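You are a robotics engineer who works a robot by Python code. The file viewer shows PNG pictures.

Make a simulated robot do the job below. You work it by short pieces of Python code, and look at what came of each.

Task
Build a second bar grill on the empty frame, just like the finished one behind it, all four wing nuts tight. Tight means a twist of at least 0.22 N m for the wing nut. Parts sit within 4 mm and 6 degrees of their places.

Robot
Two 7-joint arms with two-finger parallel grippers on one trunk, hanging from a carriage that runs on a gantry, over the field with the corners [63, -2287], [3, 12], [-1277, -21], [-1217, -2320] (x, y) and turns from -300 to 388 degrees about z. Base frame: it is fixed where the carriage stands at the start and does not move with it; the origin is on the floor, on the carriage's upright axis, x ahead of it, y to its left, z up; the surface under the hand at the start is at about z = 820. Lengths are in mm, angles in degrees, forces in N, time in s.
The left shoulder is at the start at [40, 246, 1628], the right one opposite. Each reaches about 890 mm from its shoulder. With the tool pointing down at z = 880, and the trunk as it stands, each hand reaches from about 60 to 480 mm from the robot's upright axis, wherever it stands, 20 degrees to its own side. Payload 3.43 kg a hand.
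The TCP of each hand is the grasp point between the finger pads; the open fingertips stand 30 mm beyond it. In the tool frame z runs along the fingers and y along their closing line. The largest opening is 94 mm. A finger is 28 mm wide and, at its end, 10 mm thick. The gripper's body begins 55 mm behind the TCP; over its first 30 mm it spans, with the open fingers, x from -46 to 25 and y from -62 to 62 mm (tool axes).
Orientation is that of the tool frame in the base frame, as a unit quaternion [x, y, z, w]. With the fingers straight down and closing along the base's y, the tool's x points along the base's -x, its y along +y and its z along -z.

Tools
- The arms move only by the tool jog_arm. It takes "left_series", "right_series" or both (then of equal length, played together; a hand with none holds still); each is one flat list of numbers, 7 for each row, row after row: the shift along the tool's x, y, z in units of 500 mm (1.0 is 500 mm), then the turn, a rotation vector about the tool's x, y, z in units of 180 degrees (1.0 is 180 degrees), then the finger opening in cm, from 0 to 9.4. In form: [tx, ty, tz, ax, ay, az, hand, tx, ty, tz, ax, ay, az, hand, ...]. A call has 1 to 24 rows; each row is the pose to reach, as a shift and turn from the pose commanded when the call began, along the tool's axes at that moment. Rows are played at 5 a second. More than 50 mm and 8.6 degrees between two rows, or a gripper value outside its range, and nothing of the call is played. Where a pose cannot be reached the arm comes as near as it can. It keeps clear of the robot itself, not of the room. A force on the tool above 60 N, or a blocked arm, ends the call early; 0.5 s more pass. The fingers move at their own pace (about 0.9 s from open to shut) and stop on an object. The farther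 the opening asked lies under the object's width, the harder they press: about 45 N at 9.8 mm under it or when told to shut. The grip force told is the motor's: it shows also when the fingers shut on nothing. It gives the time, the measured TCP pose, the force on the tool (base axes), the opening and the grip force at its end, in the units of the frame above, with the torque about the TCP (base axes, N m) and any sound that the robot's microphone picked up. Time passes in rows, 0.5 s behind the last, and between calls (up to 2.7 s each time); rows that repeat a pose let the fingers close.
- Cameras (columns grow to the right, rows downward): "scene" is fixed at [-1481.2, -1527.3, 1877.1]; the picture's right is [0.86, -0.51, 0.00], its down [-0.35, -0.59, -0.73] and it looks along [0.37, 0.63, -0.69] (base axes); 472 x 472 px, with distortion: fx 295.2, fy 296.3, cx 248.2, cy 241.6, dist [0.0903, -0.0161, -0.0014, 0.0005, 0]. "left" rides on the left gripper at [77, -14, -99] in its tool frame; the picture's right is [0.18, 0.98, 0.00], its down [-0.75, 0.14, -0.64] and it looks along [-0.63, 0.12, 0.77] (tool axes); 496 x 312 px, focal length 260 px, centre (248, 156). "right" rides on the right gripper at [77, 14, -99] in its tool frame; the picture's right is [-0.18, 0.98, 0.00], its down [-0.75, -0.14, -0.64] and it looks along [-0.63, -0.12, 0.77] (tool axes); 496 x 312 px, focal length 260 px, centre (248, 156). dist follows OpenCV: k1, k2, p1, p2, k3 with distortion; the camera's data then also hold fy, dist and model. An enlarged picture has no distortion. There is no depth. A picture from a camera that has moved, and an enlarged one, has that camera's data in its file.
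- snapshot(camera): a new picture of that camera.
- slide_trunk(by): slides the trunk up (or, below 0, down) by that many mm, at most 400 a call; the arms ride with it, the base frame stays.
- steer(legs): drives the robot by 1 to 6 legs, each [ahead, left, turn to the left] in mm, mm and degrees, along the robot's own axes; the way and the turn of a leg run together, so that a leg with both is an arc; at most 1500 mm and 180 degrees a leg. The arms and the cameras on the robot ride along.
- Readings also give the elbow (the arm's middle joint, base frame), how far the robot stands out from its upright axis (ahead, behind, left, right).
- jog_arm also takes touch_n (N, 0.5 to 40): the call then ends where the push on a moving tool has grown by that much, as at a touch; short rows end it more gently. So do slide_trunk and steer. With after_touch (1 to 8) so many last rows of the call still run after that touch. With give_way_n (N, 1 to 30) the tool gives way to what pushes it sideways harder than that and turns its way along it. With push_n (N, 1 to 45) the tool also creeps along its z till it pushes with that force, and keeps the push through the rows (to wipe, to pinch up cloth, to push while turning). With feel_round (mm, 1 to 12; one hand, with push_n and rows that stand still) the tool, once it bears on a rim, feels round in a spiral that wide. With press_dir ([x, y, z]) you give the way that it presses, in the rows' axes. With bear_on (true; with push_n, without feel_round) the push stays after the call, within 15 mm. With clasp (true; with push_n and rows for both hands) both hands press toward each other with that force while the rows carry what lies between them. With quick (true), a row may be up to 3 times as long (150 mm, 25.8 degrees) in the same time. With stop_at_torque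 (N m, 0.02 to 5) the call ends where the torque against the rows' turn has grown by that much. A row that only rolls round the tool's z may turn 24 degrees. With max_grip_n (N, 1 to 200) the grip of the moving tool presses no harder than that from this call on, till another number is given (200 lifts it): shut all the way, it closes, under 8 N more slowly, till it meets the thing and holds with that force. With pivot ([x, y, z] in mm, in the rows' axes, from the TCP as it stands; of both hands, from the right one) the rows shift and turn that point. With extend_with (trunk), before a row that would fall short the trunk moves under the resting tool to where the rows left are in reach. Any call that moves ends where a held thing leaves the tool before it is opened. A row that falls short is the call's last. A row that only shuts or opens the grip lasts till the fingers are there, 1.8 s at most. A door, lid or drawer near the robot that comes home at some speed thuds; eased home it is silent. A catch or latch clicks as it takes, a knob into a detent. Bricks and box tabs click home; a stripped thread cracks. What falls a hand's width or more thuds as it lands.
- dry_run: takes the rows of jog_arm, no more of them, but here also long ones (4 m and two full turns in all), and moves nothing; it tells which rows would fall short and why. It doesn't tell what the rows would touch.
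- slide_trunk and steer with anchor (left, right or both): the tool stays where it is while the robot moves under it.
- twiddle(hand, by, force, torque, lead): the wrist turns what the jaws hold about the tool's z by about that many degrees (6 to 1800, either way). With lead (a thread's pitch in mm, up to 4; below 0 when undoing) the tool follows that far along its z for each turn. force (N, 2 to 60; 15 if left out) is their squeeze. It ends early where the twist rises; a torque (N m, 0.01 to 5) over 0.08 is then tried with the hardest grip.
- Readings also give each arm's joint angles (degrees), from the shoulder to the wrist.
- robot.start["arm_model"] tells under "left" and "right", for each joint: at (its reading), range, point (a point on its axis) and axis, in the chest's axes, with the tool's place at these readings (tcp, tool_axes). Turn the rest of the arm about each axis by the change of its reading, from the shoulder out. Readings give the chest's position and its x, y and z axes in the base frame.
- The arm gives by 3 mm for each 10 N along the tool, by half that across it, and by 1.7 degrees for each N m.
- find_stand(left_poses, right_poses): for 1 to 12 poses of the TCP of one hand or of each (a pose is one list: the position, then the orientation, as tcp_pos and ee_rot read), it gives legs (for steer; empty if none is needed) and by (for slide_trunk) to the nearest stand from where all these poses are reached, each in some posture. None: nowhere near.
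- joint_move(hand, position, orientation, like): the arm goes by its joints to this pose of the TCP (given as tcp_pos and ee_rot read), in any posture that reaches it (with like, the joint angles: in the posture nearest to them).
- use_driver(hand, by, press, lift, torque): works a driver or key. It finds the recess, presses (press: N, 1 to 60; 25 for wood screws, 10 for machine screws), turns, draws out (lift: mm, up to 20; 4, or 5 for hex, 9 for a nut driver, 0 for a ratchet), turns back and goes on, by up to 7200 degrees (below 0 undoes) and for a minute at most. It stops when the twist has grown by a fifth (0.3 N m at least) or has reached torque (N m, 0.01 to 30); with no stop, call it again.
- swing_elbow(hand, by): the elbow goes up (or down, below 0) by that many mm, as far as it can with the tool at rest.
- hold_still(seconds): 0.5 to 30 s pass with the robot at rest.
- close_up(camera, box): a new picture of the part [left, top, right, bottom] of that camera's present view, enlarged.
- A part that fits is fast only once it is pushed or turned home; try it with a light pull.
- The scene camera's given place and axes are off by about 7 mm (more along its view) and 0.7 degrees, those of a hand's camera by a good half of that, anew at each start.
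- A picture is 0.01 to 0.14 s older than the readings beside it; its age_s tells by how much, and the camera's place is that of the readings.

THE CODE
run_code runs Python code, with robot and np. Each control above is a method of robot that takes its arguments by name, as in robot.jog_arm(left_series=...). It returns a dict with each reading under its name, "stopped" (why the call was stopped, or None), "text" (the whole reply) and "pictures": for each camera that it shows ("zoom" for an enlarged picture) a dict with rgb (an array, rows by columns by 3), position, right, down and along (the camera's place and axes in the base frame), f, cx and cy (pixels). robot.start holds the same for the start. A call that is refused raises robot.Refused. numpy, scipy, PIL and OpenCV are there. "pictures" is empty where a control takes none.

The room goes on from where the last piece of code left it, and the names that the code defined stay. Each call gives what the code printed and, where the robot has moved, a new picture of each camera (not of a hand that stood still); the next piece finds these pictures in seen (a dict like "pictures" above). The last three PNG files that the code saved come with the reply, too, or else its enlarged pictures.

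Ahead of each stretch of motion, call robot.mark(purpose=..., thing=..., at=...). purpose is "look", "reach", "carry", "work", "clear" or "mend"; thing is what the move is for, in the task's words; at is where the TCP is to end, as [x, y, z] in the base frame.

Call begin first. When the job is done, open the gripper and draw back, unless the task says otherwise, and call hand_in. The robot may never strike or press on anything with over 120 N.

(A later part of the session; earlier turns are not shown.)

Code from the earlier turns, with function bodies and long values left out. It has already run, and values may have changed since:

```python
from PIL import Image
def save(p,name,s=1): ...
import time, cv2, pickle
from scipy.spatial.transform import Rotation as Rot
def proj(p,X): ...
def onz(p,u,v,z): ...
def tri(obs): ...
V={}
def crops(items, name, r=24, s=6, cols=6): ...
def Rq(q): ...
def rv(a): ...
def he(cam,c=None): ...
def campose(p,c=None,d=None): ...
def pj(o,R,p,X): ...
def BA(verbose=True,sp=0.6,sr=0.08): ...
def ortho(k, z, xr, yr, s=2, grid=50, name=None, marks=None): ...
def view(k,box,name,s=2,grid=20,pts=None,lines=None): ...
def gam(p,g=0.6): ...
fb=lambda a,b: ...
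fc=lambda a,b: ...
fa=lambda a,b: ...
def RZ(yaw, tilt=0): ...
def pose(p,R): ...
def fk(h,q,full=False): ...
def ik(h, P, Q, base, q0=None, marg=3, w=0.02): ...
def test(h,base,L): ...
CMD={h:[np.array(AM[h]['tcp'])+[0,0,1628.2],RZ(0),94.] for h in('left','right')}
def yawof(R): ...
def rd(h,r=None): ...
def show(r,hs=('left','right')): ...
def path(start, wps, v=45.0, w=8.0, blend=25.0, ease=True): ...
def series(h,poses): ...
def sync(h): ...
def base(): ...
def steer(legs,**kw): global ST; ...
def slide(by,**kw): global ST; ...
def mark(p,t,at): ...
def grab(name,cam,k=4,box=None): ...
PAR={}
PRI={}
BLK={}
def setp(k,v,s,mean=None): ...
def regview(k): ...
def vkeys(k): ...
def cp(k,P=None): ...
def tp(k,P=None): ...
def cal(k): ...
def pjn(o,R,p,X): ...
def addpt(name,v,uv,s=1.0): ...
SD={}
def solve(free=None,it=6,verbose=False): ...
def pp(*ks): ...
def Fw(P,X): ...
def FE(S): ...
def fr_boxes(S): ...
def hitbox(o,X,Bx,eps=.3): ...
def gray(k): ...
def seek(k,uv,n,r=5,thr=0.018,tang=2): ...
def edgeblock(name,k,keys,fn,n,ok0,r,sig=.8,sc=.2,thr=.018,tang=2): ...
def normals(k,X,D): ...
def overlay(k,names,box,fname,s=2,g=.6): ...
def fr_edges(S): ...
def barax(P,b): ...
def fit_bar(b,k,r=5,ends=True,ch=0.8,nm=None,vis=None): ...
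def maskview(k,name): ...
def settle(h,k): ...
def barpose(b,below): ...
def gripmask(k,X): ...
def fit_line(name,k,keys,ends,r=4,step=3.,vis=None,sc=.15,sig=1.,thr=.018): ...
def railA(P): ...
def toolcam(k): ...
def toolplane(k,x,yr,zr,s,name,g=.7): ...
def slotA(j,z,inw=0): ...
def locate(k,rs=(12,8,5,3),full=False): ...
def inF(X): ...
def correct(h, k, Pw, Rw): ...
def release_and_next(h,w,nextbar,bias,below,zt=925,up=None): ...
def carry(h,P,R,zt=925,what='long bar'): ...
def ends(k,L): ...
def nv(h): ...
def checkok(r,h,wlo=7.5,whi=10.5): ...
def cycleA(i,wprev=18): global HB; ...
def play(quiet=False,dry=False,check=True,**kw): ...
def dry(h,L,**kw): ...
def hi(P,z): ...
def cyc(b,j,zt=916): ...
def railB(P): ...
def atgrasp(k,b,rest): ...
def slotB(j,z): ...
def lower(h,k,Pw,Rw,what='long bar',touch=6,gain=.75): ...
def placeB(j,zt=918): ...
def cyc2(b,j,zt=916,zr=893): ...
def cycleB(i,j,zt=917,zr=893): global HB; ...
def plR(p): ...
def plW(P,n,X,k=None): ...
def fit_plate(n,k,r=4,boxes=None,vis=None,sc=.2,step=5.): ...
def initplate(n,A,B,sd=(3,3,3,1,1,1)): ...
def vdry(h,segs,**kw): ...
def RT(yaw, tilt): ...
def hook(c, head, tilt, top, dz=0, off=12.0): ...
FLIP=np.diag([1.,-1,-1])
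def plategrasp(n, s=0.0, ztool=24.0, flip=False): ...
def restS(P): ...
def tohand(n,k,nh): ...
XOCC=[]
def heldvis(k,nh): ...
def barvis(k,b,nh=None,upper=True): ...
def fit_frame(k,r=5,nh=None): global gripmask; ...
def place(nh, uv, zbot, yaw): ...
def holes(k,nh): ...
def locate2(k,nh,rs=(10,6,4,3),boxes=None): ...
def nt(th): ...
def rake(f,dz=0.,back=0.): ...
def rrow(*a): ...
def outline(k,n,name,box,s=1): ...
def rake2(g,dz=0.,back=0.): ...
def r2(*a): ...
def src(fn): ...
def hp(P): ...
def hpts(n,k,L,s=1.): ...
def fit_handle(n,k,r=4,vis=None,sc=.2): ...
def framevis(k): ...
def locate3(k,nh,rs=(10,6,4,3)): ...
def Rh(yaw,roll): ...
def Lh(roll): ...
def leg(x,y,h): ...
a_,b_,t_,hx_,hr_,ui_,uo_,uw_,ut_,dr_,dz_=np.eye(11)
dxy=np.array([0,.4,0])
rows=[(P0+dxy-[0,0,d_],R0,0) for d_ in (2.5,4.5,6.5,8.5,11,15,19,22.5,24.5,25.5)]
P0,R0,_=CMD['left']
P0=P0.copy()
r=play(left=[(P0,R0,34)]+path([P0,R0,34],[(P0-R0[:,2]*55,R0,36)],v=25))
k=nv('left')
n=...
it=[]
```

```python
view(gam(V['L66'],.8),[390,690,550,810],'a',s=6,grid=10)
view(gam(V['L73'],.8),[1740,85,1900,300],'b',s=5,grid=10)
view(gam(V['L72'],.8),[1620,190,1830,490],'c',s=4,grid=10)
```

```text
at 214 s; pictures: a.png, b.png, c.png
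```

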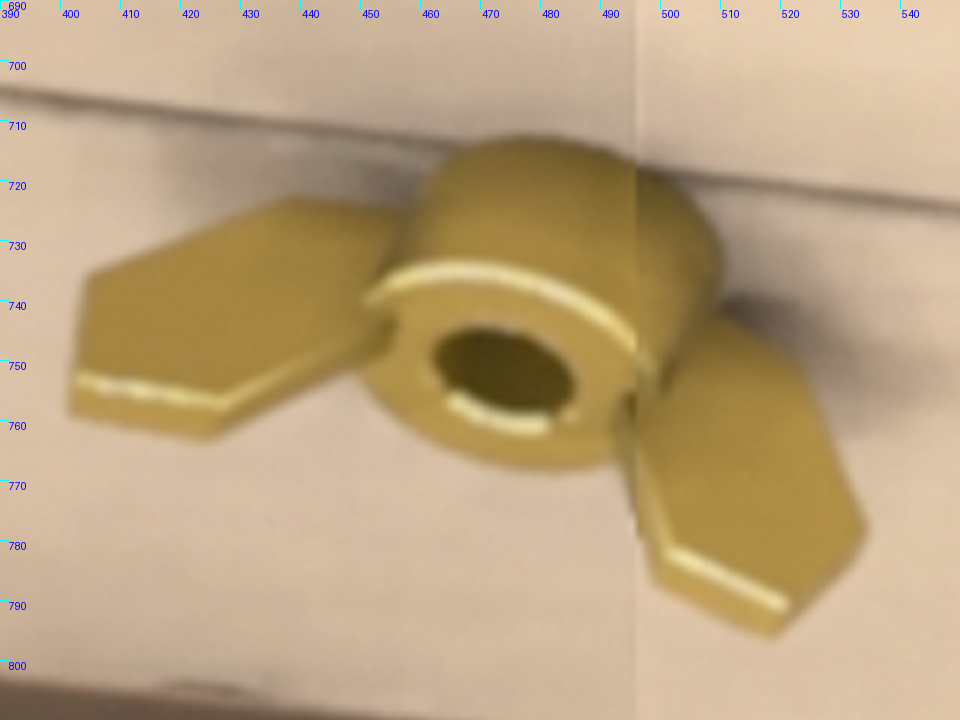

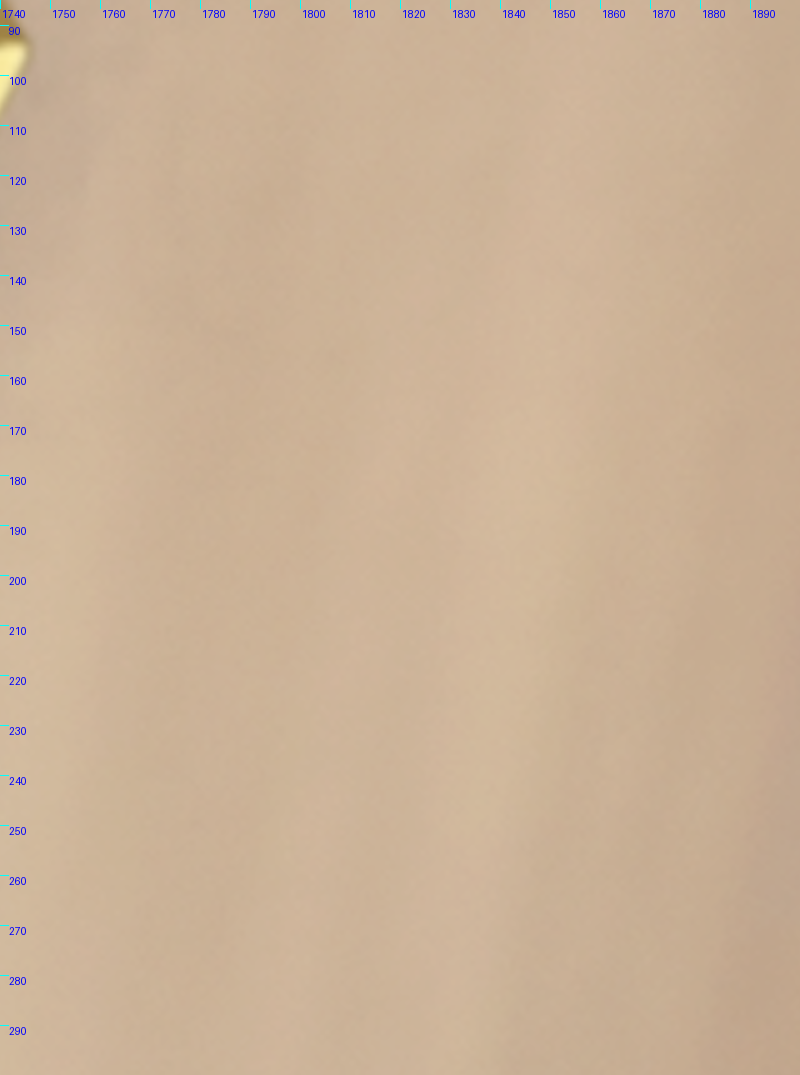

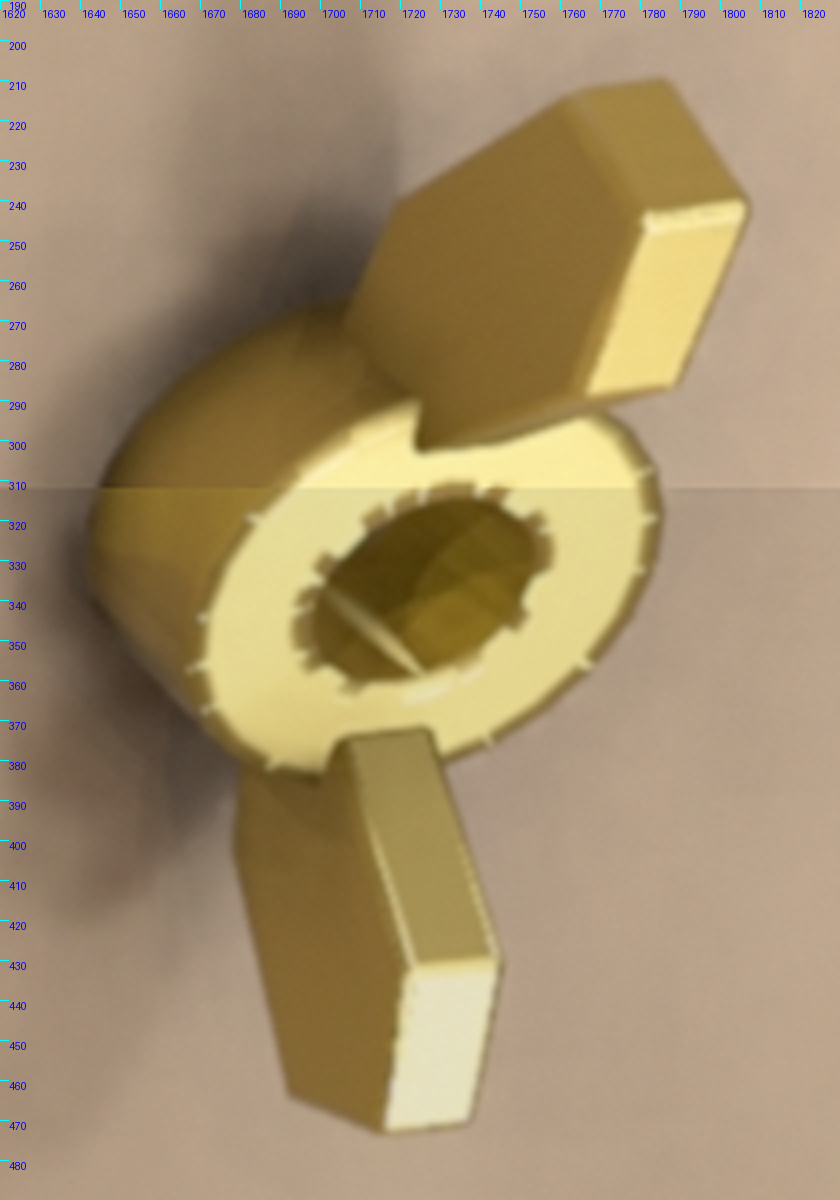

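```python
# NS: rb rt h w | r1 z1 r2 z2 r3 z3 r4 z4 r5 z5 r6 z6 | hole r
setp('NS',[7,6.5,9,1.4, 5,9, 11,18, 16,18, 18.5,13, 12,5, 6,3, 3],[1,1,1.5,.5]+[2]*12+[.3]); E=np.eye(17); Z17=np.zeros(17)
def wv(s,i,sy): return [s*E[2+2*i],sy*E[3],E[3+2*i]]
def npts(n,k,L,s=1.):
    C=np.array([l[0] for l in L]); U=np.array([l[1] for l in L],float); regview(k)
    BLK[('np',n,k)]=(vkeys(k)+[n,'NS'],lambda P:((pjn(*cp(k,P),V[k],plW(P,n,C@P['NS'],k))-U)/s).ravel())
for n,y in zip('ABCD',(80,85,90,90)): setp('N'+n,[*PAR['pnut'+n][:2],821.2,y,0,0],[5,5,.3,30,.1,.1])
top=[Z17,Z17,E[2]]
npts('NA','L66',[(wv(-1,2,1),(427.5,757.2)),(wv(-1,3,1),(402.5,753)),(wv(-1,4,1),(404.7,735.8)),(wv(-1,5,1),(438.3,722.5)),(wv(-1,2,-1),(424.7,763.3)),(wv(-1,3,-1),(401.3,759.2)),
 (wv(1,2,1),(501.3,781.7)),(wv(1,3,1),(521.7,790.8)),(wv(1,4,1),(534.7,778)),(wv(1,5,1),(523.3,750.8)),(wv(1,3,-1),(518.7,796.7)),(wv(1,2,-1),(498.7,787.2)),(top,(474.2,752))])
npts('NB','L72',[(wv(-1,3,-1),(1781.2,243.8)),(wv(-1,3,1),(1807.5,240.8)),(wv(-1,2,-1),(1766.2,288.8)),(wv(-1,2,1),(1789.5,286.2)),(wv(-1,4,-1),(1763,213)),(wv(-1,4,1),(1787,209.5)),(wv(-1,5,-1),(1719.5,241.2)),(wv(-1,1,-1),(1723.8,302.5)),
 (wv(1,2,-1),(1722,432)),(wv(1,2,1),(1745.5,429.5)),(wv(1,3,-1),(1715.8,473.2)),(wv(1,3,1),(1738,470.5)),(wv(1,4,-1),(1692,464.5)),(wv(1,5,-1),(1678.2,401.2)),(wv(1,1,-1),(1705,374.5)),(wv(1,1,1),(1728,371.8)),(top,(1727,338))])
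solve(free=['NA','NB','NS'],it=10,verbose=True); pp('NA');pp('NB');pp('NS')
an=np.linspace(0,2*np.pi,36,endpoint=False)
NPARTS=[np.array([[np.cos(a)*E[0],np.sin(a)*E[0],Z17] for a in an]+[[np.cos(a)*E[1],np.sin(a)*E[1],E[2]] for a in an])]+[np.array([wv(s,i,sy) for i in range(1,7) for sy in(-1,1)]) for s in(-1,1)]
def fit_nut(n,k,r=4,vis=None,sc=.3,step=5.,hubbot=True):
    regview(k); o,Rk=cp(k); UV=[pjn(o,Rk,V[k],plW(PAR,n,C@PAR['NS'],k)) for C in NPARTS]
    Hs=[cv2.convexHull(u.astype('f4'),returnPoints=False)[:,0] for u in UV]; Cs=[];Ns=[]
    for i,(C,u,h) in enumerate(zip(NPARTS,UV,Hs)):
        acc=step/2
        for a,b in zip(h,np.roll(h,-1)):
            e=u[b]-u[a]; l=np.linalg.norm(e)
            while acc<l:
                t=acc/l; acc+=step; p=u[a]+t*e
                if i and min(t,1-t)*l<2.5: continue
                if i==0 and not hubbot and (a<36 and b<36): continue
                if any(cv2.pointPolygonTest(UV[j][Hs[j]].astype('f4'),(float(p[0]),float(p[1])),True)>-3 for j in range(3) if j!=i): continue
                Cs.append(C[a]*(1-t)+C[b]*t); Ns.append([-e[1]/l,e[0]/l])
            acc-=l
    Cs=np.array(Cs); Ns=np.array(Ns); fn=lambda P:plW(P,n,Cs@P['NS'],k); X=fn(PAR); ok=~gripmask(k,X)
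    if vis: ok&=vis(X)
    return int(edgeblock(n,k,[n,'NS'],fn,Ns,ok,r,sig=.8,sc=sc,tang=1))
NVW={'NA':['L66','L70','L71','L73'],'NB':['L70','L71','L72','L73']}
for r_ in(8,5,3):
    print([[fit_nut(n,kk,r_) for kk in NVW[n]] for n in NVW]); solve(free=['NA','NB','NS','dL72','dL73'])
pp('NA');pp('NB');pp('NS')
def nutov(L,name,r=110,s=2):
    ims=[]
    for n,kk in L:
        u,v=proj(cal(kk),plW(PAR,n,[0,0,10],kk)); overlay(kk,[n],np.array([u-r,v-r,u+r,v+r]),'tmp',s=s,g=.8); ims.append(Image.open('tmp.png').convert('RGB').copy())
    import os; os.remove('tmp.png')
    c=min(4,len(ims)); W=ims[0].width; out=Image.new('RGB',(W*c,W*((len(ims)+c-1)//c)))
    for i,im in enumerate(ims): out.paste(im,(W*(i%c),W*(i//c)))
    out.save(name+'.png')
nutov([(n,kk) for n in NVW for kk in NVW[n]],'a')
```

```text
cost 11.7 n 60 last step 0.004
NA [ 749.42 -137.96  821.19   72.43    0.     -0.  ] +- [0.96 0.39 0.29 0.54 0.1  0.1 ]
NB [ 797.12 -161.62  821.2    83.94   -0.03   -0.03] +- [0.37 0.43 0.28 0.16 0.1  0.1 ]
NS [ 7.    6.5   9.48  1.42  5.16  9.38  9.96 17.14 15.82 18.08 17.73 12.39 11.7   4.54  6.    3.    3.  ] +- [1.   1.   0.75 0.03 0.09 0.74 0.08 0.7  0.1  0.7  0.12 0.73 0.11 0.77 2.   2.   0.3 ]
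[[49, 34, 41, 36], [32, 17, 126, 70]]
[[46, 26, 12, 30], [31, 19, 128, 69]]
[[47, 21, 8, 24], [31, 18, 125, 69]]
NA [ 748.53 -137.55  822.12   72.28    0.     -0.01] +- [0.08 0.07 0.14 0.38 0.1  0.1 ]
NB [ 796.86 -161.54  821.03   83.84   -0.07   -0.08] +- [0.08 0.14 0.23 0.11 0.09 0.09]
NS [ 6.77  6.64  9.29  1.43  5.15  9.34  9.99 16.98 15.82 17.95 17.74 12.27 11.71  4.42  6.09  2.66  3.  ] +- [0.07 0.06 0.16 0.02 0.08 0.18 0.06 0.15 0.05 0.15 0.06 0.16 0.08 0.17 1.91 0.67 0.3 ]
at 214 s; pictures: a.png
```

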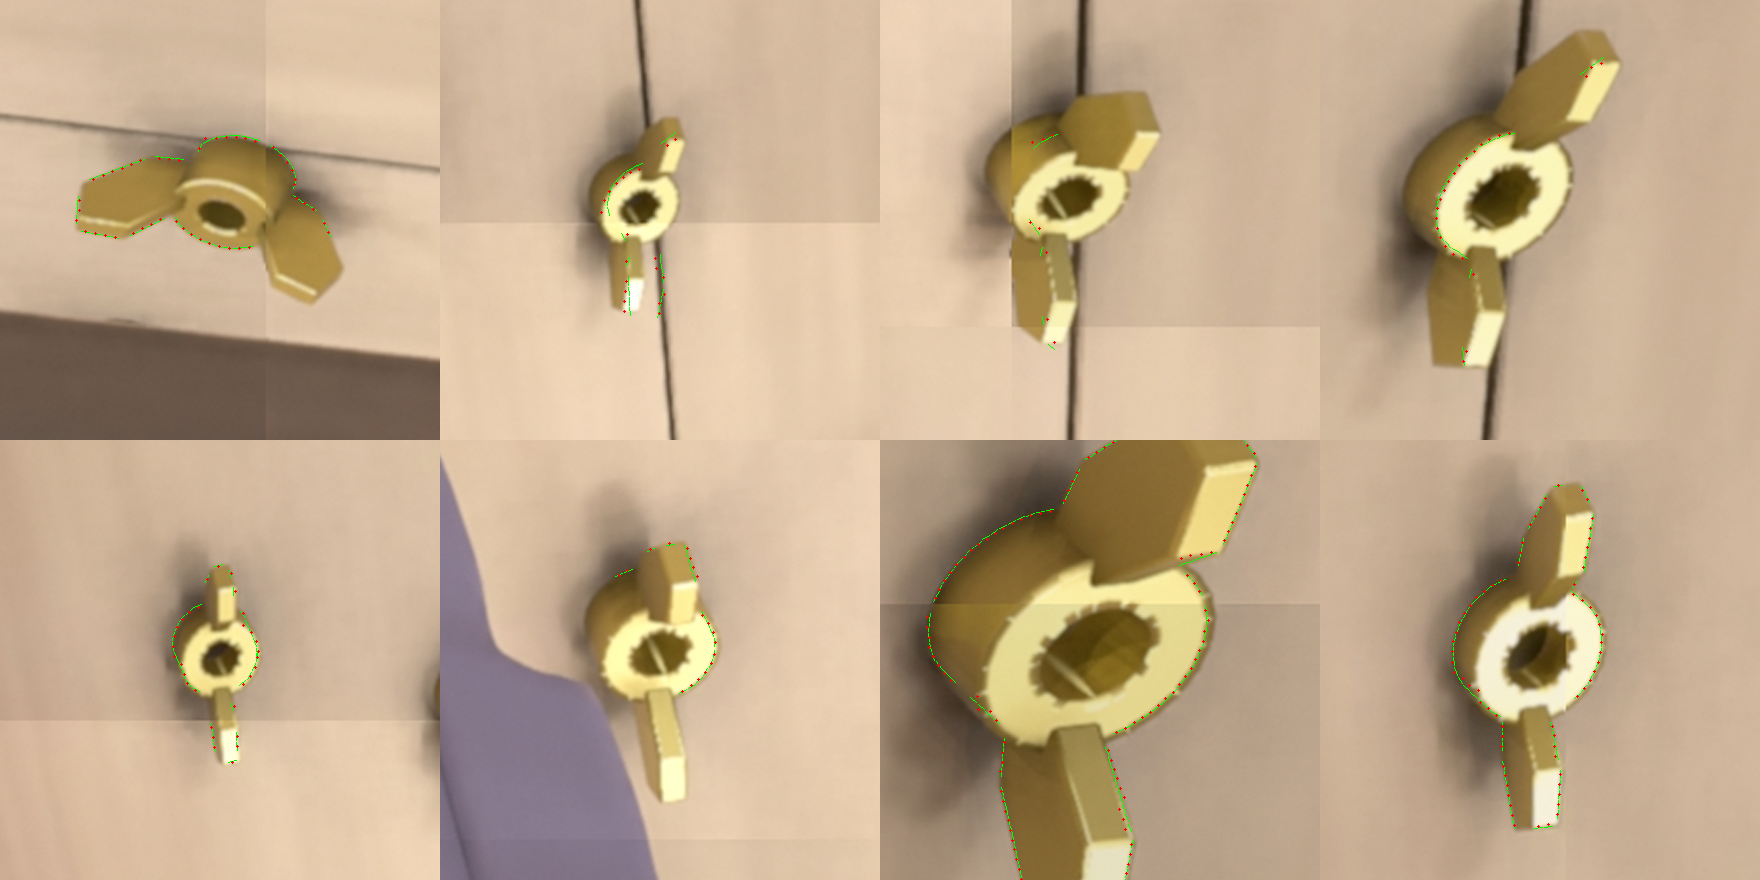

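```python
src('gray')
GOLD={}
def gold(k):
    if k not in GOLD:
        I=cv2.GaussianBlur(V[k]['rgb'].astype('f4'),(0,0),.8)+4; g=1-I[...,2]/I[...,1]; rg=I[...,0]/I[...,1]
        GOLD[k]=np.clip((g-.2)/.22,0,1)*np.clip((1.55-rg)/.15,0,1)
    return GOLD[k]
def nutmask(n,k,box,s=1):
    o,Rk=cp(k); M=np.zeros((box[3]-box[1],box[2]-box[0]),np.uint8)
    for C in NPARTS:
        u=pjn(o,Rk,V[k],plW(PAR,n,C@PAR['NS'],k))-box[:2]-.5; cv2.fillConvexPoly(M,np.round(cv2.convexHull(u.astype('f4'))*16).astype('i4'),255,cv2.LINE_AA,4)
    return M.astype('f4')/255
def coarse(n,k,yaws=None,rad=25.):
    regview(k); p0=PAR[n].copy(); c=cal(k); X=plW(PAR,n,[0,0,9],k); u=proj(c,X); sc=c['f']/((X-c['position'])@c['along']); m=int(34*sc); S=int(rad*sc)
    box=np.array([u[0]-m,u[1]-m,u[0]+m,u[1]+m]).astype(int); G=np.pad(gold(k),900)[box[1]-S+900:box[3]+S+900,box[0]-S+900:box[2]+S+900]; best=None
    for y in (yaws if yaws is not None else p0[3]+np.arange(-90,90,4)):
        PAR[n][3]=y; M=nutmask(n,k,box); r=cv2.matchTemplate(G-.35,M,cv2.TM_CCORR); _,v,_,l=cv2.minMaxLoc(r)
        if best is None or v>best[0]: best=(v,y,np.array(l)-S,M.sum())
    X2=onz(c,*(u+best[2]),X[2]); PAR[n][:2]=X2[:2]; PAR[n][3]=best[1]; PRI[n][0][[0,1,3]]=PAR[n][[0,1,3]]; return round(best[0]/best[3]/.65,2)
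def clearblk(n):
    for q in [q for q in BLK if isinstance(q,tuple) and q[0] in('e',) and q[1]==n]: del BLK[q]
for n,L in {'NA':['L66','L70','L71','L73'],'NB':['L72','L70','L73'],'NC':['L68','L69'],'ND':['L66','L68','L69']}.items():
    for kk in L:
        u=proj(cal(kk),PAR[n][:3])
        if 20<u[0]<1960 and 20<u[1]<1200: print(n,kk,coarse(n,kk,rad=12),PAR[n][:4])
```

```text
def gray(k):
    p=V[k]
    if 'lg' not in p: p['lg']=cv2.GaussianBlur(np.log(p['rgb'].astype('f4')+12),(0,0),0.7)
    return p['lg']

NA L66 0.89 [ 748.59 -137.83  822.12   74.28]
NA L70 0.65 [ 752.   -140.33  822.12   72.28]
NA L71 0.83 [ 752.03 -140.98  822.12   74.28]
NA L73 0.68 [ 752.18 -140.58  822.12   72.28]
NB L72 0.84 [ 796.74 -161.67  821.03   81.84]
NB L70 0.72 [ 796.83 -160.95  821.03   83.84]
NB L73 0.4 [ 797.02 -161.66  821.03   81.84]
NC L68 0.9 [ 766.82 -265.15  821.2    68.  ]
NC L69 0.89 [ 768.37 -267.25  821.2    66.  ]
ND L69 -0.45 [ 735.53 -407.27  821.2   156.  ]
at 214 s; pictures: none, as the robot has not moved
```

```python
for n in('NA','NB','NC','ND'): clearblk(n)
for q in [q for q in BLK if isinstance(q,tuple) and q[0]=='np']: del BLK[q]
PRI['NS']=(PAR['NS'].copy(),np.maximum(SD['NS'],.05))
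setp('NA',[751.3,-139.8,821.2,73,0,0],[5,5,.4,30,.1,.1]); setp('NB',[796.8,-161.4,821.2,83.8,0,0],[5,5,.4,30,.1,.1]); setp('NC',[768,-267,821.2,67,0,0],[5,5,.4,30,.1,.1])
A=np.array([751.3,-139.8,884.])
rows=path(CMD['left'],[(np.array([715,-85,968.]),RZ(90),26),(A+[0,0,22],RZ(73),24,35),(A,RZ(73),24,15)],v=45,w=8.3,blend=30)
for p in rows: print(p[0],round(yawof(p[1]),1))
mark('reach','wing nut',[751.3,-139.8,852])
r=play(left=rows); print(r['left_elbow'])
k=nv('left'); print(coarse('NA',k,yaws=73+np.arange(-12,13,2.),rad=10),PAR['NA'])
for r_ in(6,4,3): n=fit_nut('NA',k,r_); solve(free=['NA'])
pp('NA'); nutov([('NA',k)],'b',r=150,s=3); save(V[k],'a.png',.6)
```

```text
[585.17 221.7  969.9 ] 176.9
[597.46 192.67 969.72] 168.6
[609.75 163.63 969.54] 160.4
[622.04 134.6  969.36] 152.2
[634.33 105.56 969.18] 143.9
[646.62  76.53 969.  ] 135.7
[658.91  47.5  968.82] 127.5
[671.2   18.46 968.64] 119.3
[683.49 -10.57 968.46] 111.1
[695.78 -39.6  968.28] 102.8
[708.23 -68.56 967.19] 94.6
[722.76 -96.4  954.11] 86.4
[ 736.91 -118.07  930.58] 79.7
[ 748.42 -135.46  908.03] 74.3
[ 751.3  -139.8   890.69] 73.0
[ 751.3 -139.8  884. ] 73.0
t 217.7 stopped: None
  left [ 752.3 -141.3  884.5] yaw 73.17 d_cmd [ 1.  -1.5  0.5] [ 0.07 -0.09  0.17] F [0.5, 0.2, 0.8] T [-0.01, 0.03, -0.01] w 24.1 g 0.0 q [ 14.  19.  54.  64.  26. -88.  59.]
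  | left joints allow a turn about the tool's z of: [360.0, -230.0]
[399.7, -103.2, 1120.4]
0.94 [ 750.9  -140.45  821.2    73.      0.      0.  ]
NA [ 750.73 -140.69  821.25   73.33    0.01    0.  ] +- [0.04 0.18 0.34 0.18 0.1  0.1 ]
at 218 s; pictures: scene, left, b.png, a.png
```

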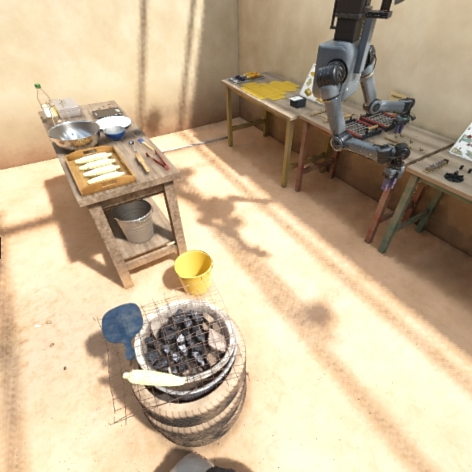

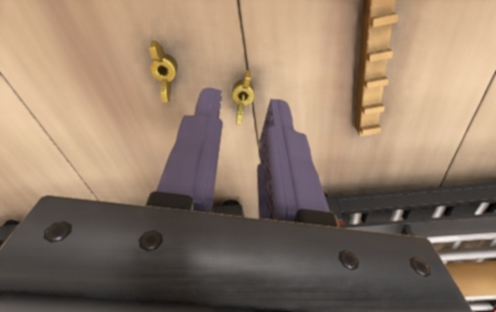

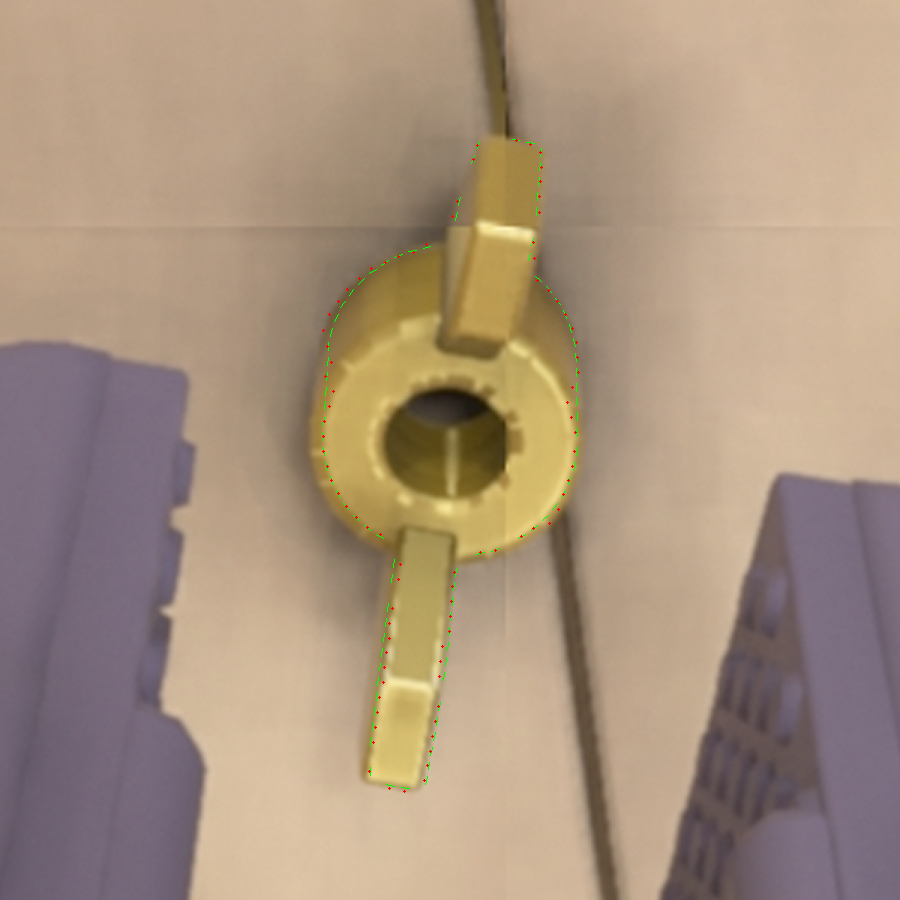

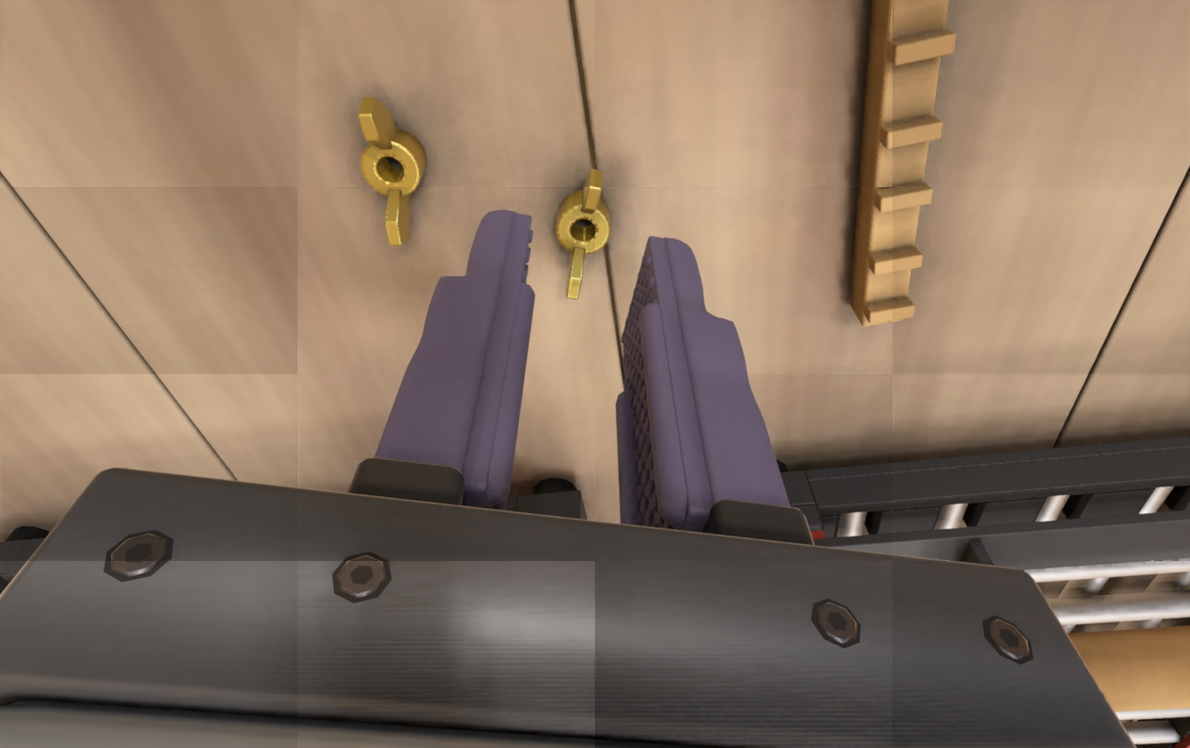

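```python
_fit_nut=fit_nut
def fit_nut(n,k,r=4,**kw):
    g0=gray(k)
    if 'gg' not in V[k]:
        I=cv2.GaussianBlur(V[k]['rgb'].astype('f4'),(0,0),.8)+4; g=np.clip(1-I[...,2]/I[...,1],.1,.5); V[k]['gg']=np.repeat(g[...,None],3,2).astype('f4')
    V[k]['lg']=V[k]['gg']
    try: return _fit_nut(n,k,r,**kw)
    finally: V[k]['lg']=g0
PRI['NS']=(PAR['NS'].copy(),np.array([.3,.3,.3,.1]+[.2]*13))
for r_ in(6,4,3): n=[fit_nut('NA',k,r_),fit_nut('NB',k,r_),fit_nut('NB','L72',r_)]; solve(free=['NA','NB','NS','dL72'])
pp('NA'); pp('NB'); pp('NS'); nutov([('NA',k),('NB',k),('NB','L72')],'b',r=150,s=2)
T,Rt=tp(k); print(T,T-CMD['left'][0],Rt.T@(PAR['NA'][:3]-T))
```

```text
NA [ 750.91 -140.39  821.1    72.86    0.     -0.01] +- [0.04 0.18 0.34 0.19 0.1  0.1 ]
NB [ 796.29 -161.31  820.04   84.02   -0.07    0.01] +- [0.06 0.07 0.18 0.1  0.09 0.09]
NS [ 6.98  7.18  8.99  1.51  5.24  9.29 10.03 17.08 15.74 18.06 17.83 12.11 11.75  4.23  6.12  2.54  3.  ] +- [0.04 0.04 0.12 0.03 0.17 0.19 0.13 0.14 0.08 0.13 0.07 0.14 0.14 0.16 0.2  0.19 0.2 ]
[ 751.49 -140.91  884.58] [ 0.19 -1.11  0.58] [-0.11  0.74 63.48]
at 218 s; pictures: b.png
```

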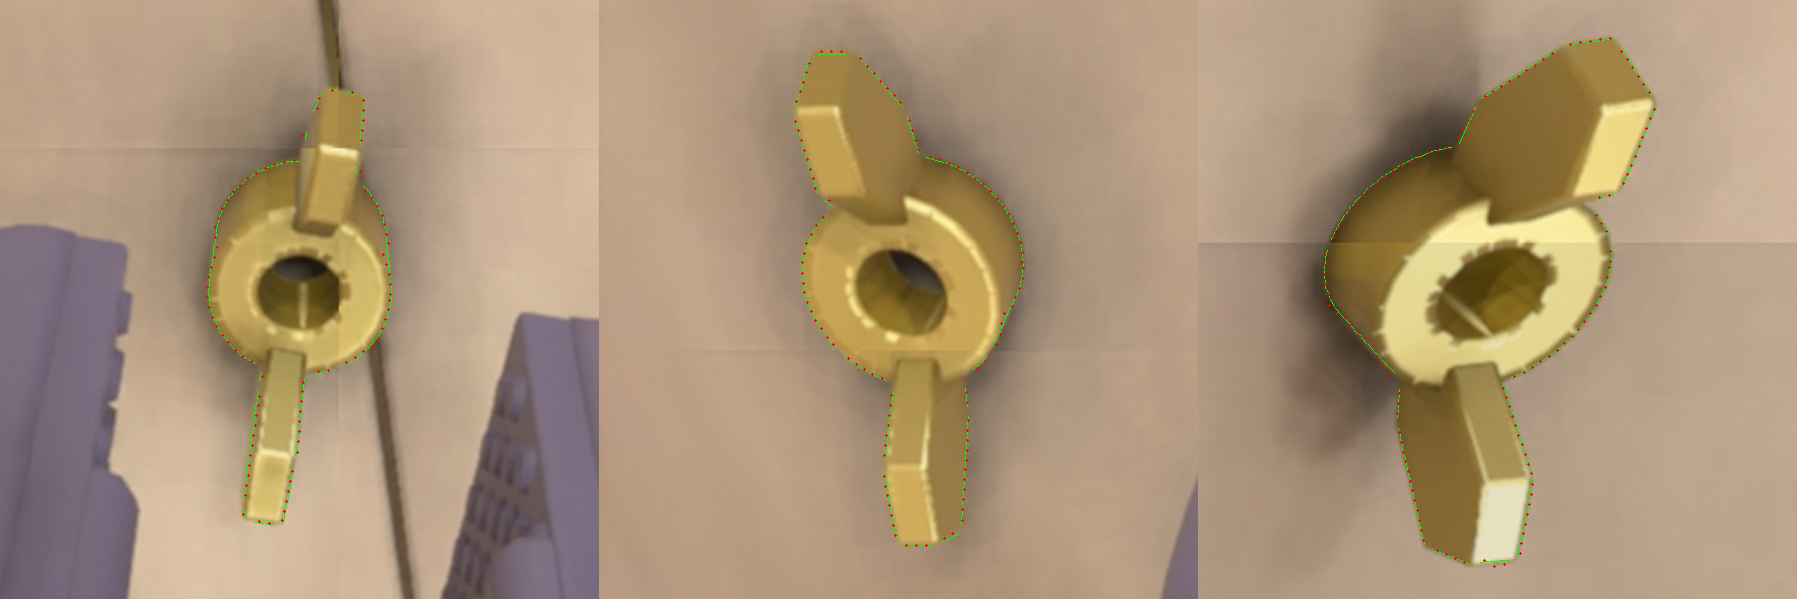

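```python
kA=k
def nut_in_tool(n,k):
    T,R=tp(k); c=R.T@(PAR[n][:3]-T); M=FLIP@R.T@plR(PAR[n]); e=Rot.from_matrix(M).as_euler('ZYX',degrees=True)
    if abs(e[0])>90: e=Rot.from_matrix(M@rv([0,0,180])).as_euler('ZYX',degrees=True)
    print('  nut bottom in tool',c,'yaw,pitch,roll',e); return c,e
off=T-CMD['left'][0]; Pc=PAR['NA'][:3]+[0,0,31]-off; Rn=RZ(PAR['NA'][3]-.1)
mark('reach','wing nut',Pc+off)
r=play(left=path(CMD['left'],[(Pc+[0,0,12],Rn,24,12),(Pc,Rn,24,6)],blend=4),touch_n=4)
k=nv('left'); regview(k)
for r_ in(10,6,4,3): n=fit_nut('NA',k,r_); solve(free=['NA','d'+k,'d'+kA])
pp('NA'); c,e=nut_in_tool('NA',k); nutov([('NA',k)],'b',r=190,s=2)
```

```text
t 219.4 stopped: None
  left [ 750.6 -140.4  850.2] yaw 72.59 d_cmd [-0.12 -1.12 -1.32] [ 0.32 -0.05 -0.17] F [0.5, 0.0, -0.3] T [-0.01, -0.02, 0.03] w 24.1 g 0.0 q [ 16.  19.  56.  58.  24. -81.  58.]
  | left joints allow a turn about the tool's z of: [360.0, -220.0]
NA [ 750.99 -140.33  821.05   72.82   -0.     -0.02] +- [0.09 0.16 0.28 0.13 0.1  0.09]
  nut bottom in tool [-0.15 -0.52 29.75] yaw,pitch,roll [ 0.09 -0.29  0.07]
at 219 s; pictures: scene, left, b.png
```

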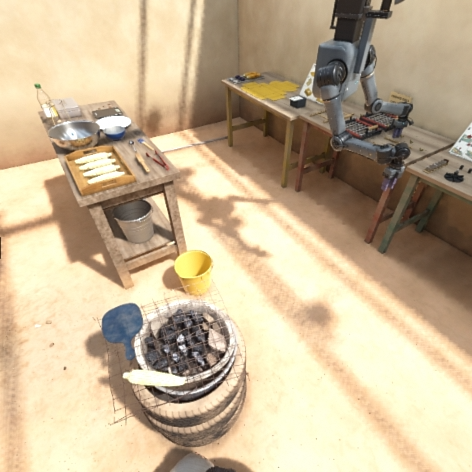

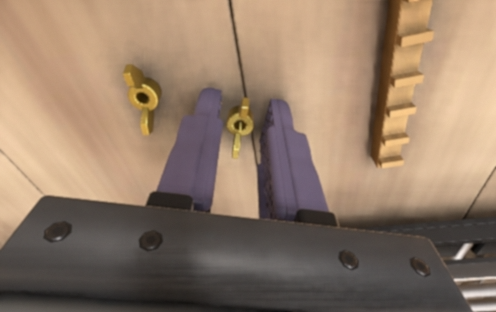

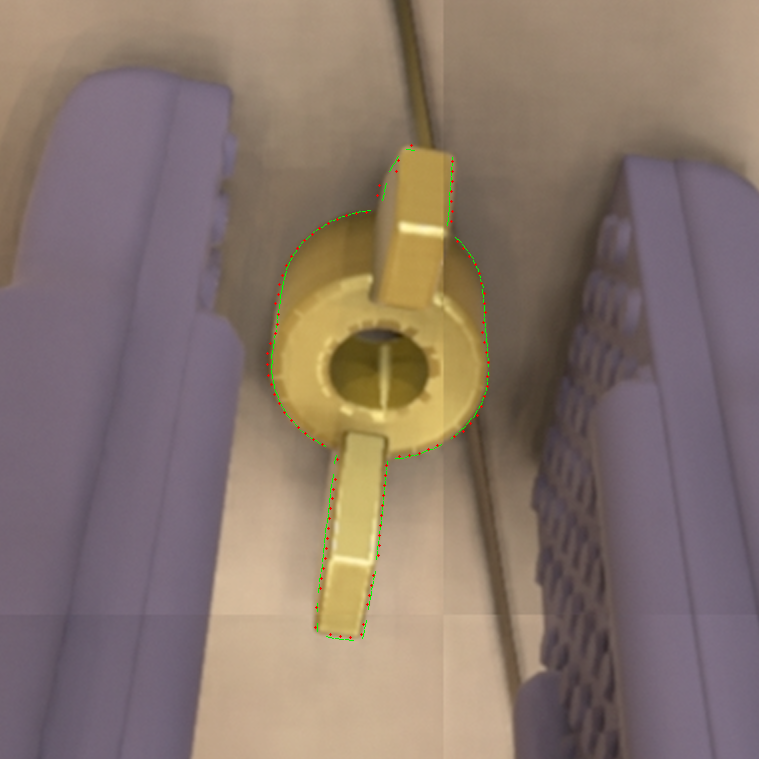

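```python
STUD={'FR':(112.1,-135.15),'FL':(112.1,135.15),'NR':(-112.1,-135.15),'NL':(-112.1,135.15)}
def studtop(s,z=22.): return Fw(PAR,[*STUD[s],z])
P0,R0,_=CMD['left']; P0=P0.copy()
r=play(left=[(P0,R0,0)],max_grip_n=20); checkok(r,'left',11,16)
setp('NAh',[c[0],0,-c[2],0,e[1],0],[.3,.5,.4,2,1.5,1])
S=studtop('FR'); P=S+[0,0,c[2]+6]; off=np.array([-.3,-.8,.3]); Pc=P-off; R=RZ(190)
mark('carry','wing nut',P-[0,0,7])
rows=path(CMD['left'],[(P0+[0,0,14],R0,0,14),(P0+[-4,8,68],RZ(110),0,25),(Pc+[0,0,10],RZ(182),0,25),(Pc,R,0,8)],w=8.4,blend=20)
for p in rows: print(p[0],round(yawof(p[1]),1))
r=play(left=rows); checkok(r,'left',11,16)
k=nv('left'); save(V[k],'a.png',.6)
```

```text
t 220.8 stopped: None
  left [ 750.6 -140.4  850.2] yaw 72.59 d_cmd [-0.12 -1.12 -1.32] [ 0.32 -0.05 -0.17] F [-0.4, -0.2, -0.8] T [-0.04, -0.01, 0.02] w 13.4 g 17.2 q [ 16.  19.  56.  58.  24. -81.  58.]
  | left joints allow a turn about the tool's z of: [360.0, -220.0]
[ 750.72 -139.27  859.14] 72.8
[ 749.98 -137.81  874.89] 79.6
[ 749.09 -136.02  887.52] 87.9
[ 748.2  -134.24  899.56] 96.2
[ 746.63 -131.03  910.01] 104.5
[ 743.54 -124.64  916.94] 112.8
[ 738.77 -114.69  919.92] 121.1
[ 732.87 -102.38  920.28] 129.4
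[726.96 -90.05 920.6 ] 137.7
[721.05 -77.71 920.92] 146.1
[715.13 -65.37 921.24] 154.4
[709.22 -53.03 921.57] 162.7
[703.32 -40.71 921.88] 171.0
[697.99 -29.6  921.13] 179.3
[695.45 -24.29 915.88] -172.8
[695.45 -24.29 912.32] -170.0
t 224.4 stopped: None
  left [695.8 -24.8 911.8] yaw -170.24 d_cmd [ 0.35 -0.51 -0.52] [ 0.03 -0.34 -0.24] F [-0.3, -0.2, -0.7] T [-0.01, 0.01, 0.0] w 13.4 g 16.8 q [  3.  18.  57.  77.  67. -98. 132.]
  | left joints allow a turn about the tool's z of: [360.0, -50.0]
at 224 s; pictures: scene, left, a.png
```

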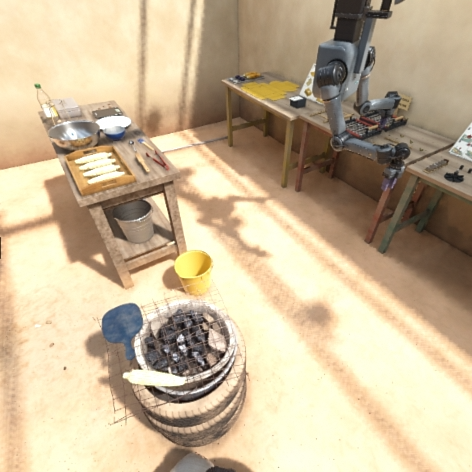

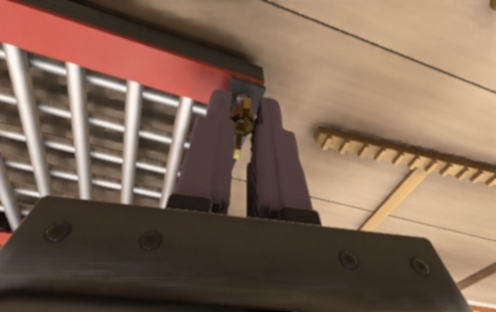

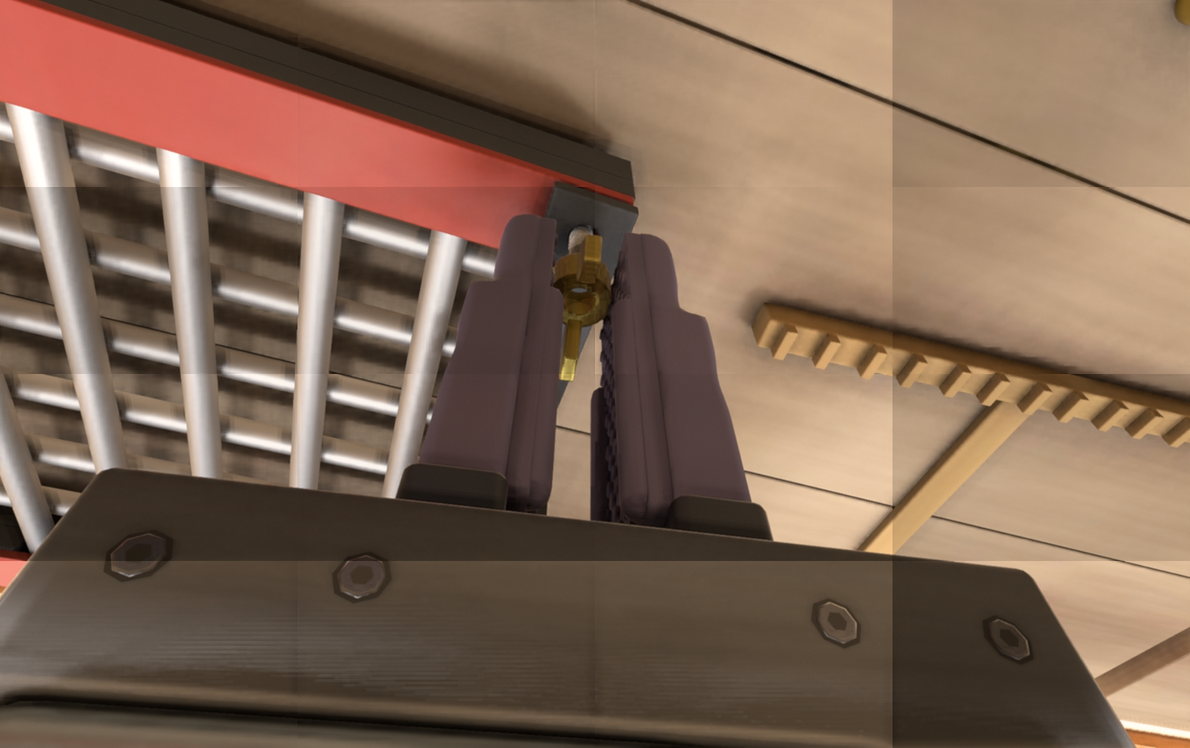

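```python
def fit_strap(n,k,r):
    o=inF(cp(k)[0]); return fit_plate(n,k,r,vis=lambda X:~hitbox(o,inF(X),np.array(XOCC[2:]+[[(u-20,v-20,7),(u+20,v+20,45)] for u,v in STUD.values()],float),0)&(np.abs(inF(X)[:,1])<122))
def nut_over(k,nh,s):
    locate2(k,None); clearblk(nh)
    for r_ in(8,5,3): n=fit_nut(nh,k,r_); solve(free=[nh])
    pp(nh); X=inF(plW(PAR,nh,[[0,0,0],[0,0,10]],k)); print(n,'nut bottom minus stud top (frame axes)',X[0]-[*STUD[s],22],'lean',np.degrees((X[1]-X[0])[:2]/10))
    c=cal(k); L=[]
    for z in(6.4,12,20,22): L.append(proj(c,[studtop(s,z)+(2.85 if z<21 else 1.9)*np.array([np.cos(a),np.sin(a),0]) for a in np.linspace(0,2*np.pi,30)]))
    u,v=proj(c,studtop(s)); view(gam(V[k],.6),[u-110,v-110,u+110,v+190],'a',s=3,grid=0,lines=L[:1]+L[3:]); nutov([(nh,k)],'b',r=170,s=2)
    return X[0]-[*STUD[s],22]
e_=nut_over(k,'NAh','FR')
```

```text
L79 [24, 109, 59] pose [694.6  -24.47 911.63] yaw -170.19 minus cmd [-0.85 -0.18 -0.69] [ 0.05 -0.27 -0.19] d [-0.73 -0.26 -0.15  0.01 -0.01  0.  ] sd [0.12 0.13 0.23 0.06 0.06 0.05]
NAh [ -0.25  -0.52 -29.99  -0.09   0.08  -0.95] +- [0.18 0.09 0.26 0.15 0.44 0.38]
64 nut bottom minus stud top (frame axes) [-0.56  0.1   4.77] lean [-0.32  0.91]
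at 224 s; pictures: a.png, b.png
```

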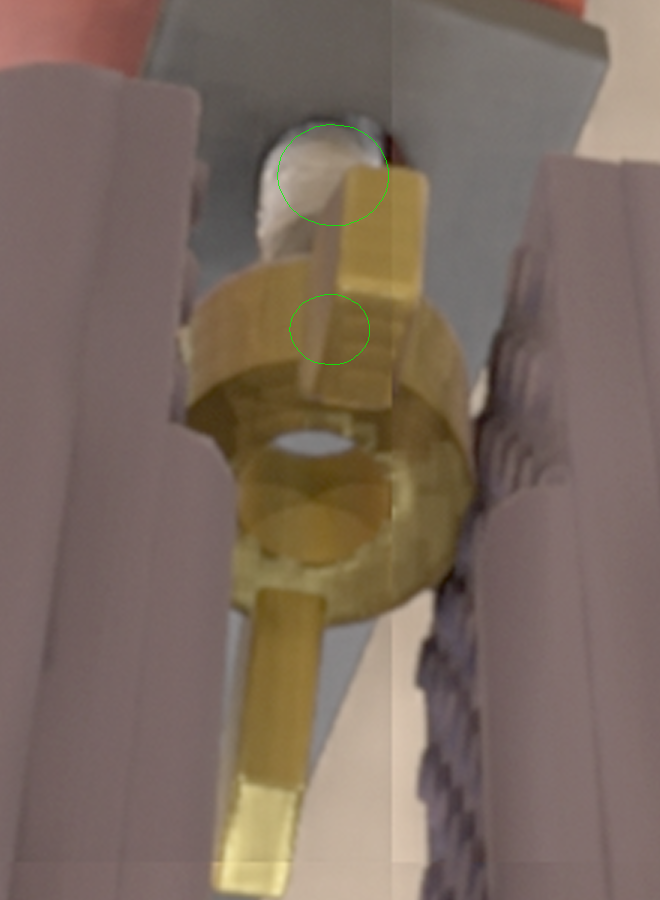

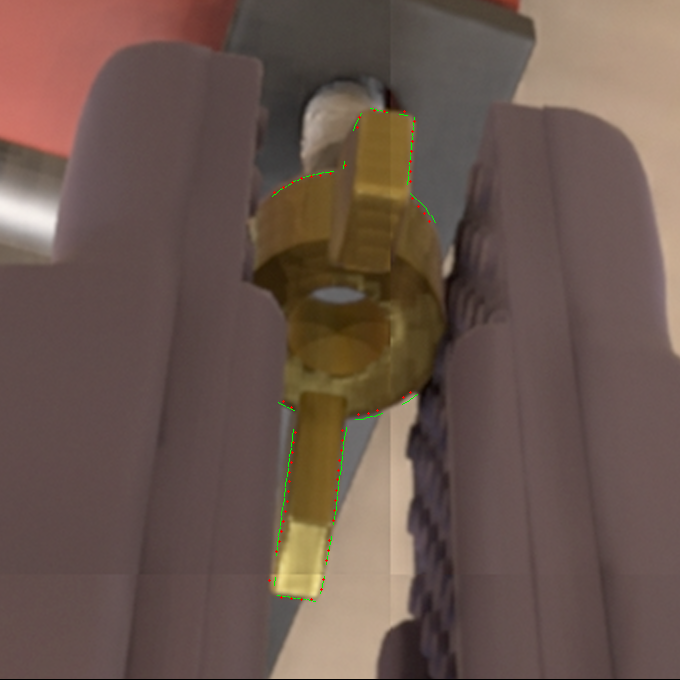

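```python
P0,R0,_=CMD['left']; P0=P0.copy(); dxy=np.array([.5,.4,0]); R1=rv([0,.2,0])@R0
rows=[(P0+dxy-[0,0,d_],R1,0) for d_ in (2,3.5,4.5,5.5,6.5,7.5,8.5,9.5,10.5)]
mark('carry','wing nut',rows[-3][0])
r=play(left=rows,touch_n=3)
print(r['text'])
if r['stopped']: sync('left')
k=nv('left'); e_=nut_over(k,'NAh','FR')
```

```text
t 227.4 stopped: None
  left [696.6 -25.9 901.9] yaw -170.36 d_cmd [ 0.65 -2.01  0.08] [ 0.02 -0.43 -0.36] F [-0.4, -0.7, -0.6] T [-0.01, 0.01, -0.01] w 13.4 g 16.5 q [  5.  17.  59.  75.  66. -95. 131.]
  | left joints allow a turn about the tool's z of: [360.0, -60.0]
time_s: 227.4
left_tcp_pos: [696.6, -25.9, 901.9]
left_ee_rot: [0.996, 0.084, 0.002, 0.0]
left_ft_force: [-0.4, -0.7, -0.6]
left_wrist_torque: [-0.01, 0.01, -0.01]
left_gripper_width: 13.4
left_gripper_force: 16.5
left_joint angles: [4.9, 16.9, 59.0, 75.1, 65.9, -94.7, 131.0]
left_elbow: [372.3, -58.3, 1105.6]
right_tcp_pos: [-67.7, -707.5, 971.0]
right_ee_rot: [0.739, 0.673, 0.001, 0.0]
right_ft_force: [-0.9, -0.2, -0.3]
right_wrist_torque: [0.02, 0.0, 0.0]
right_gripper_width: 36.4
right_gripper_force: 0.1
right_joint angles: [19.2, -5.7, 20.6, 86.1, -43.9, -107.0, 52.5]
right_elbow: [-136.2, -372.8, 1108.4]
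left joints allow a turn about the tool's z of: [360.0, -60.0]
trunk travel left (down, up): [-572.0, 209.0]
robot x, y, heading: [-0.7, -124.3, -67.6]
stands out: [565.0, 94.0, 785.0, 371.0]
chest position: [-0.8, -122.5, 1419.2]
chest axes: [[0.3824, -0.924, 0.0], [0.924, 0.3824, 0.0], [0.0, 0.0, 1.0]]
L80 [30, 95, 51] pose [695.46 -24.76 901.53] yaw -170.36 minus cmd [-0.49 -0.87 -0.29] [ 0.04 -0.56 -0.36] d [-0.31  0.88 -0.33  0.01 -0.08 -0.03] sd [0.11 0.12 0.21 0.07 0.07 0.05]
NAh [ -0.15  -0.69 -29.92  -0.65   0.72  -1.18] +- [0.19 0.09 0.26 0.16 0.48 0.39]
62 nut bottom minus stud top (frame axes) [ 0.45 -0.36 -5.25] lean [0.2  1.24]
at 227 s; pictures: scene, left, a.png, b.png
```

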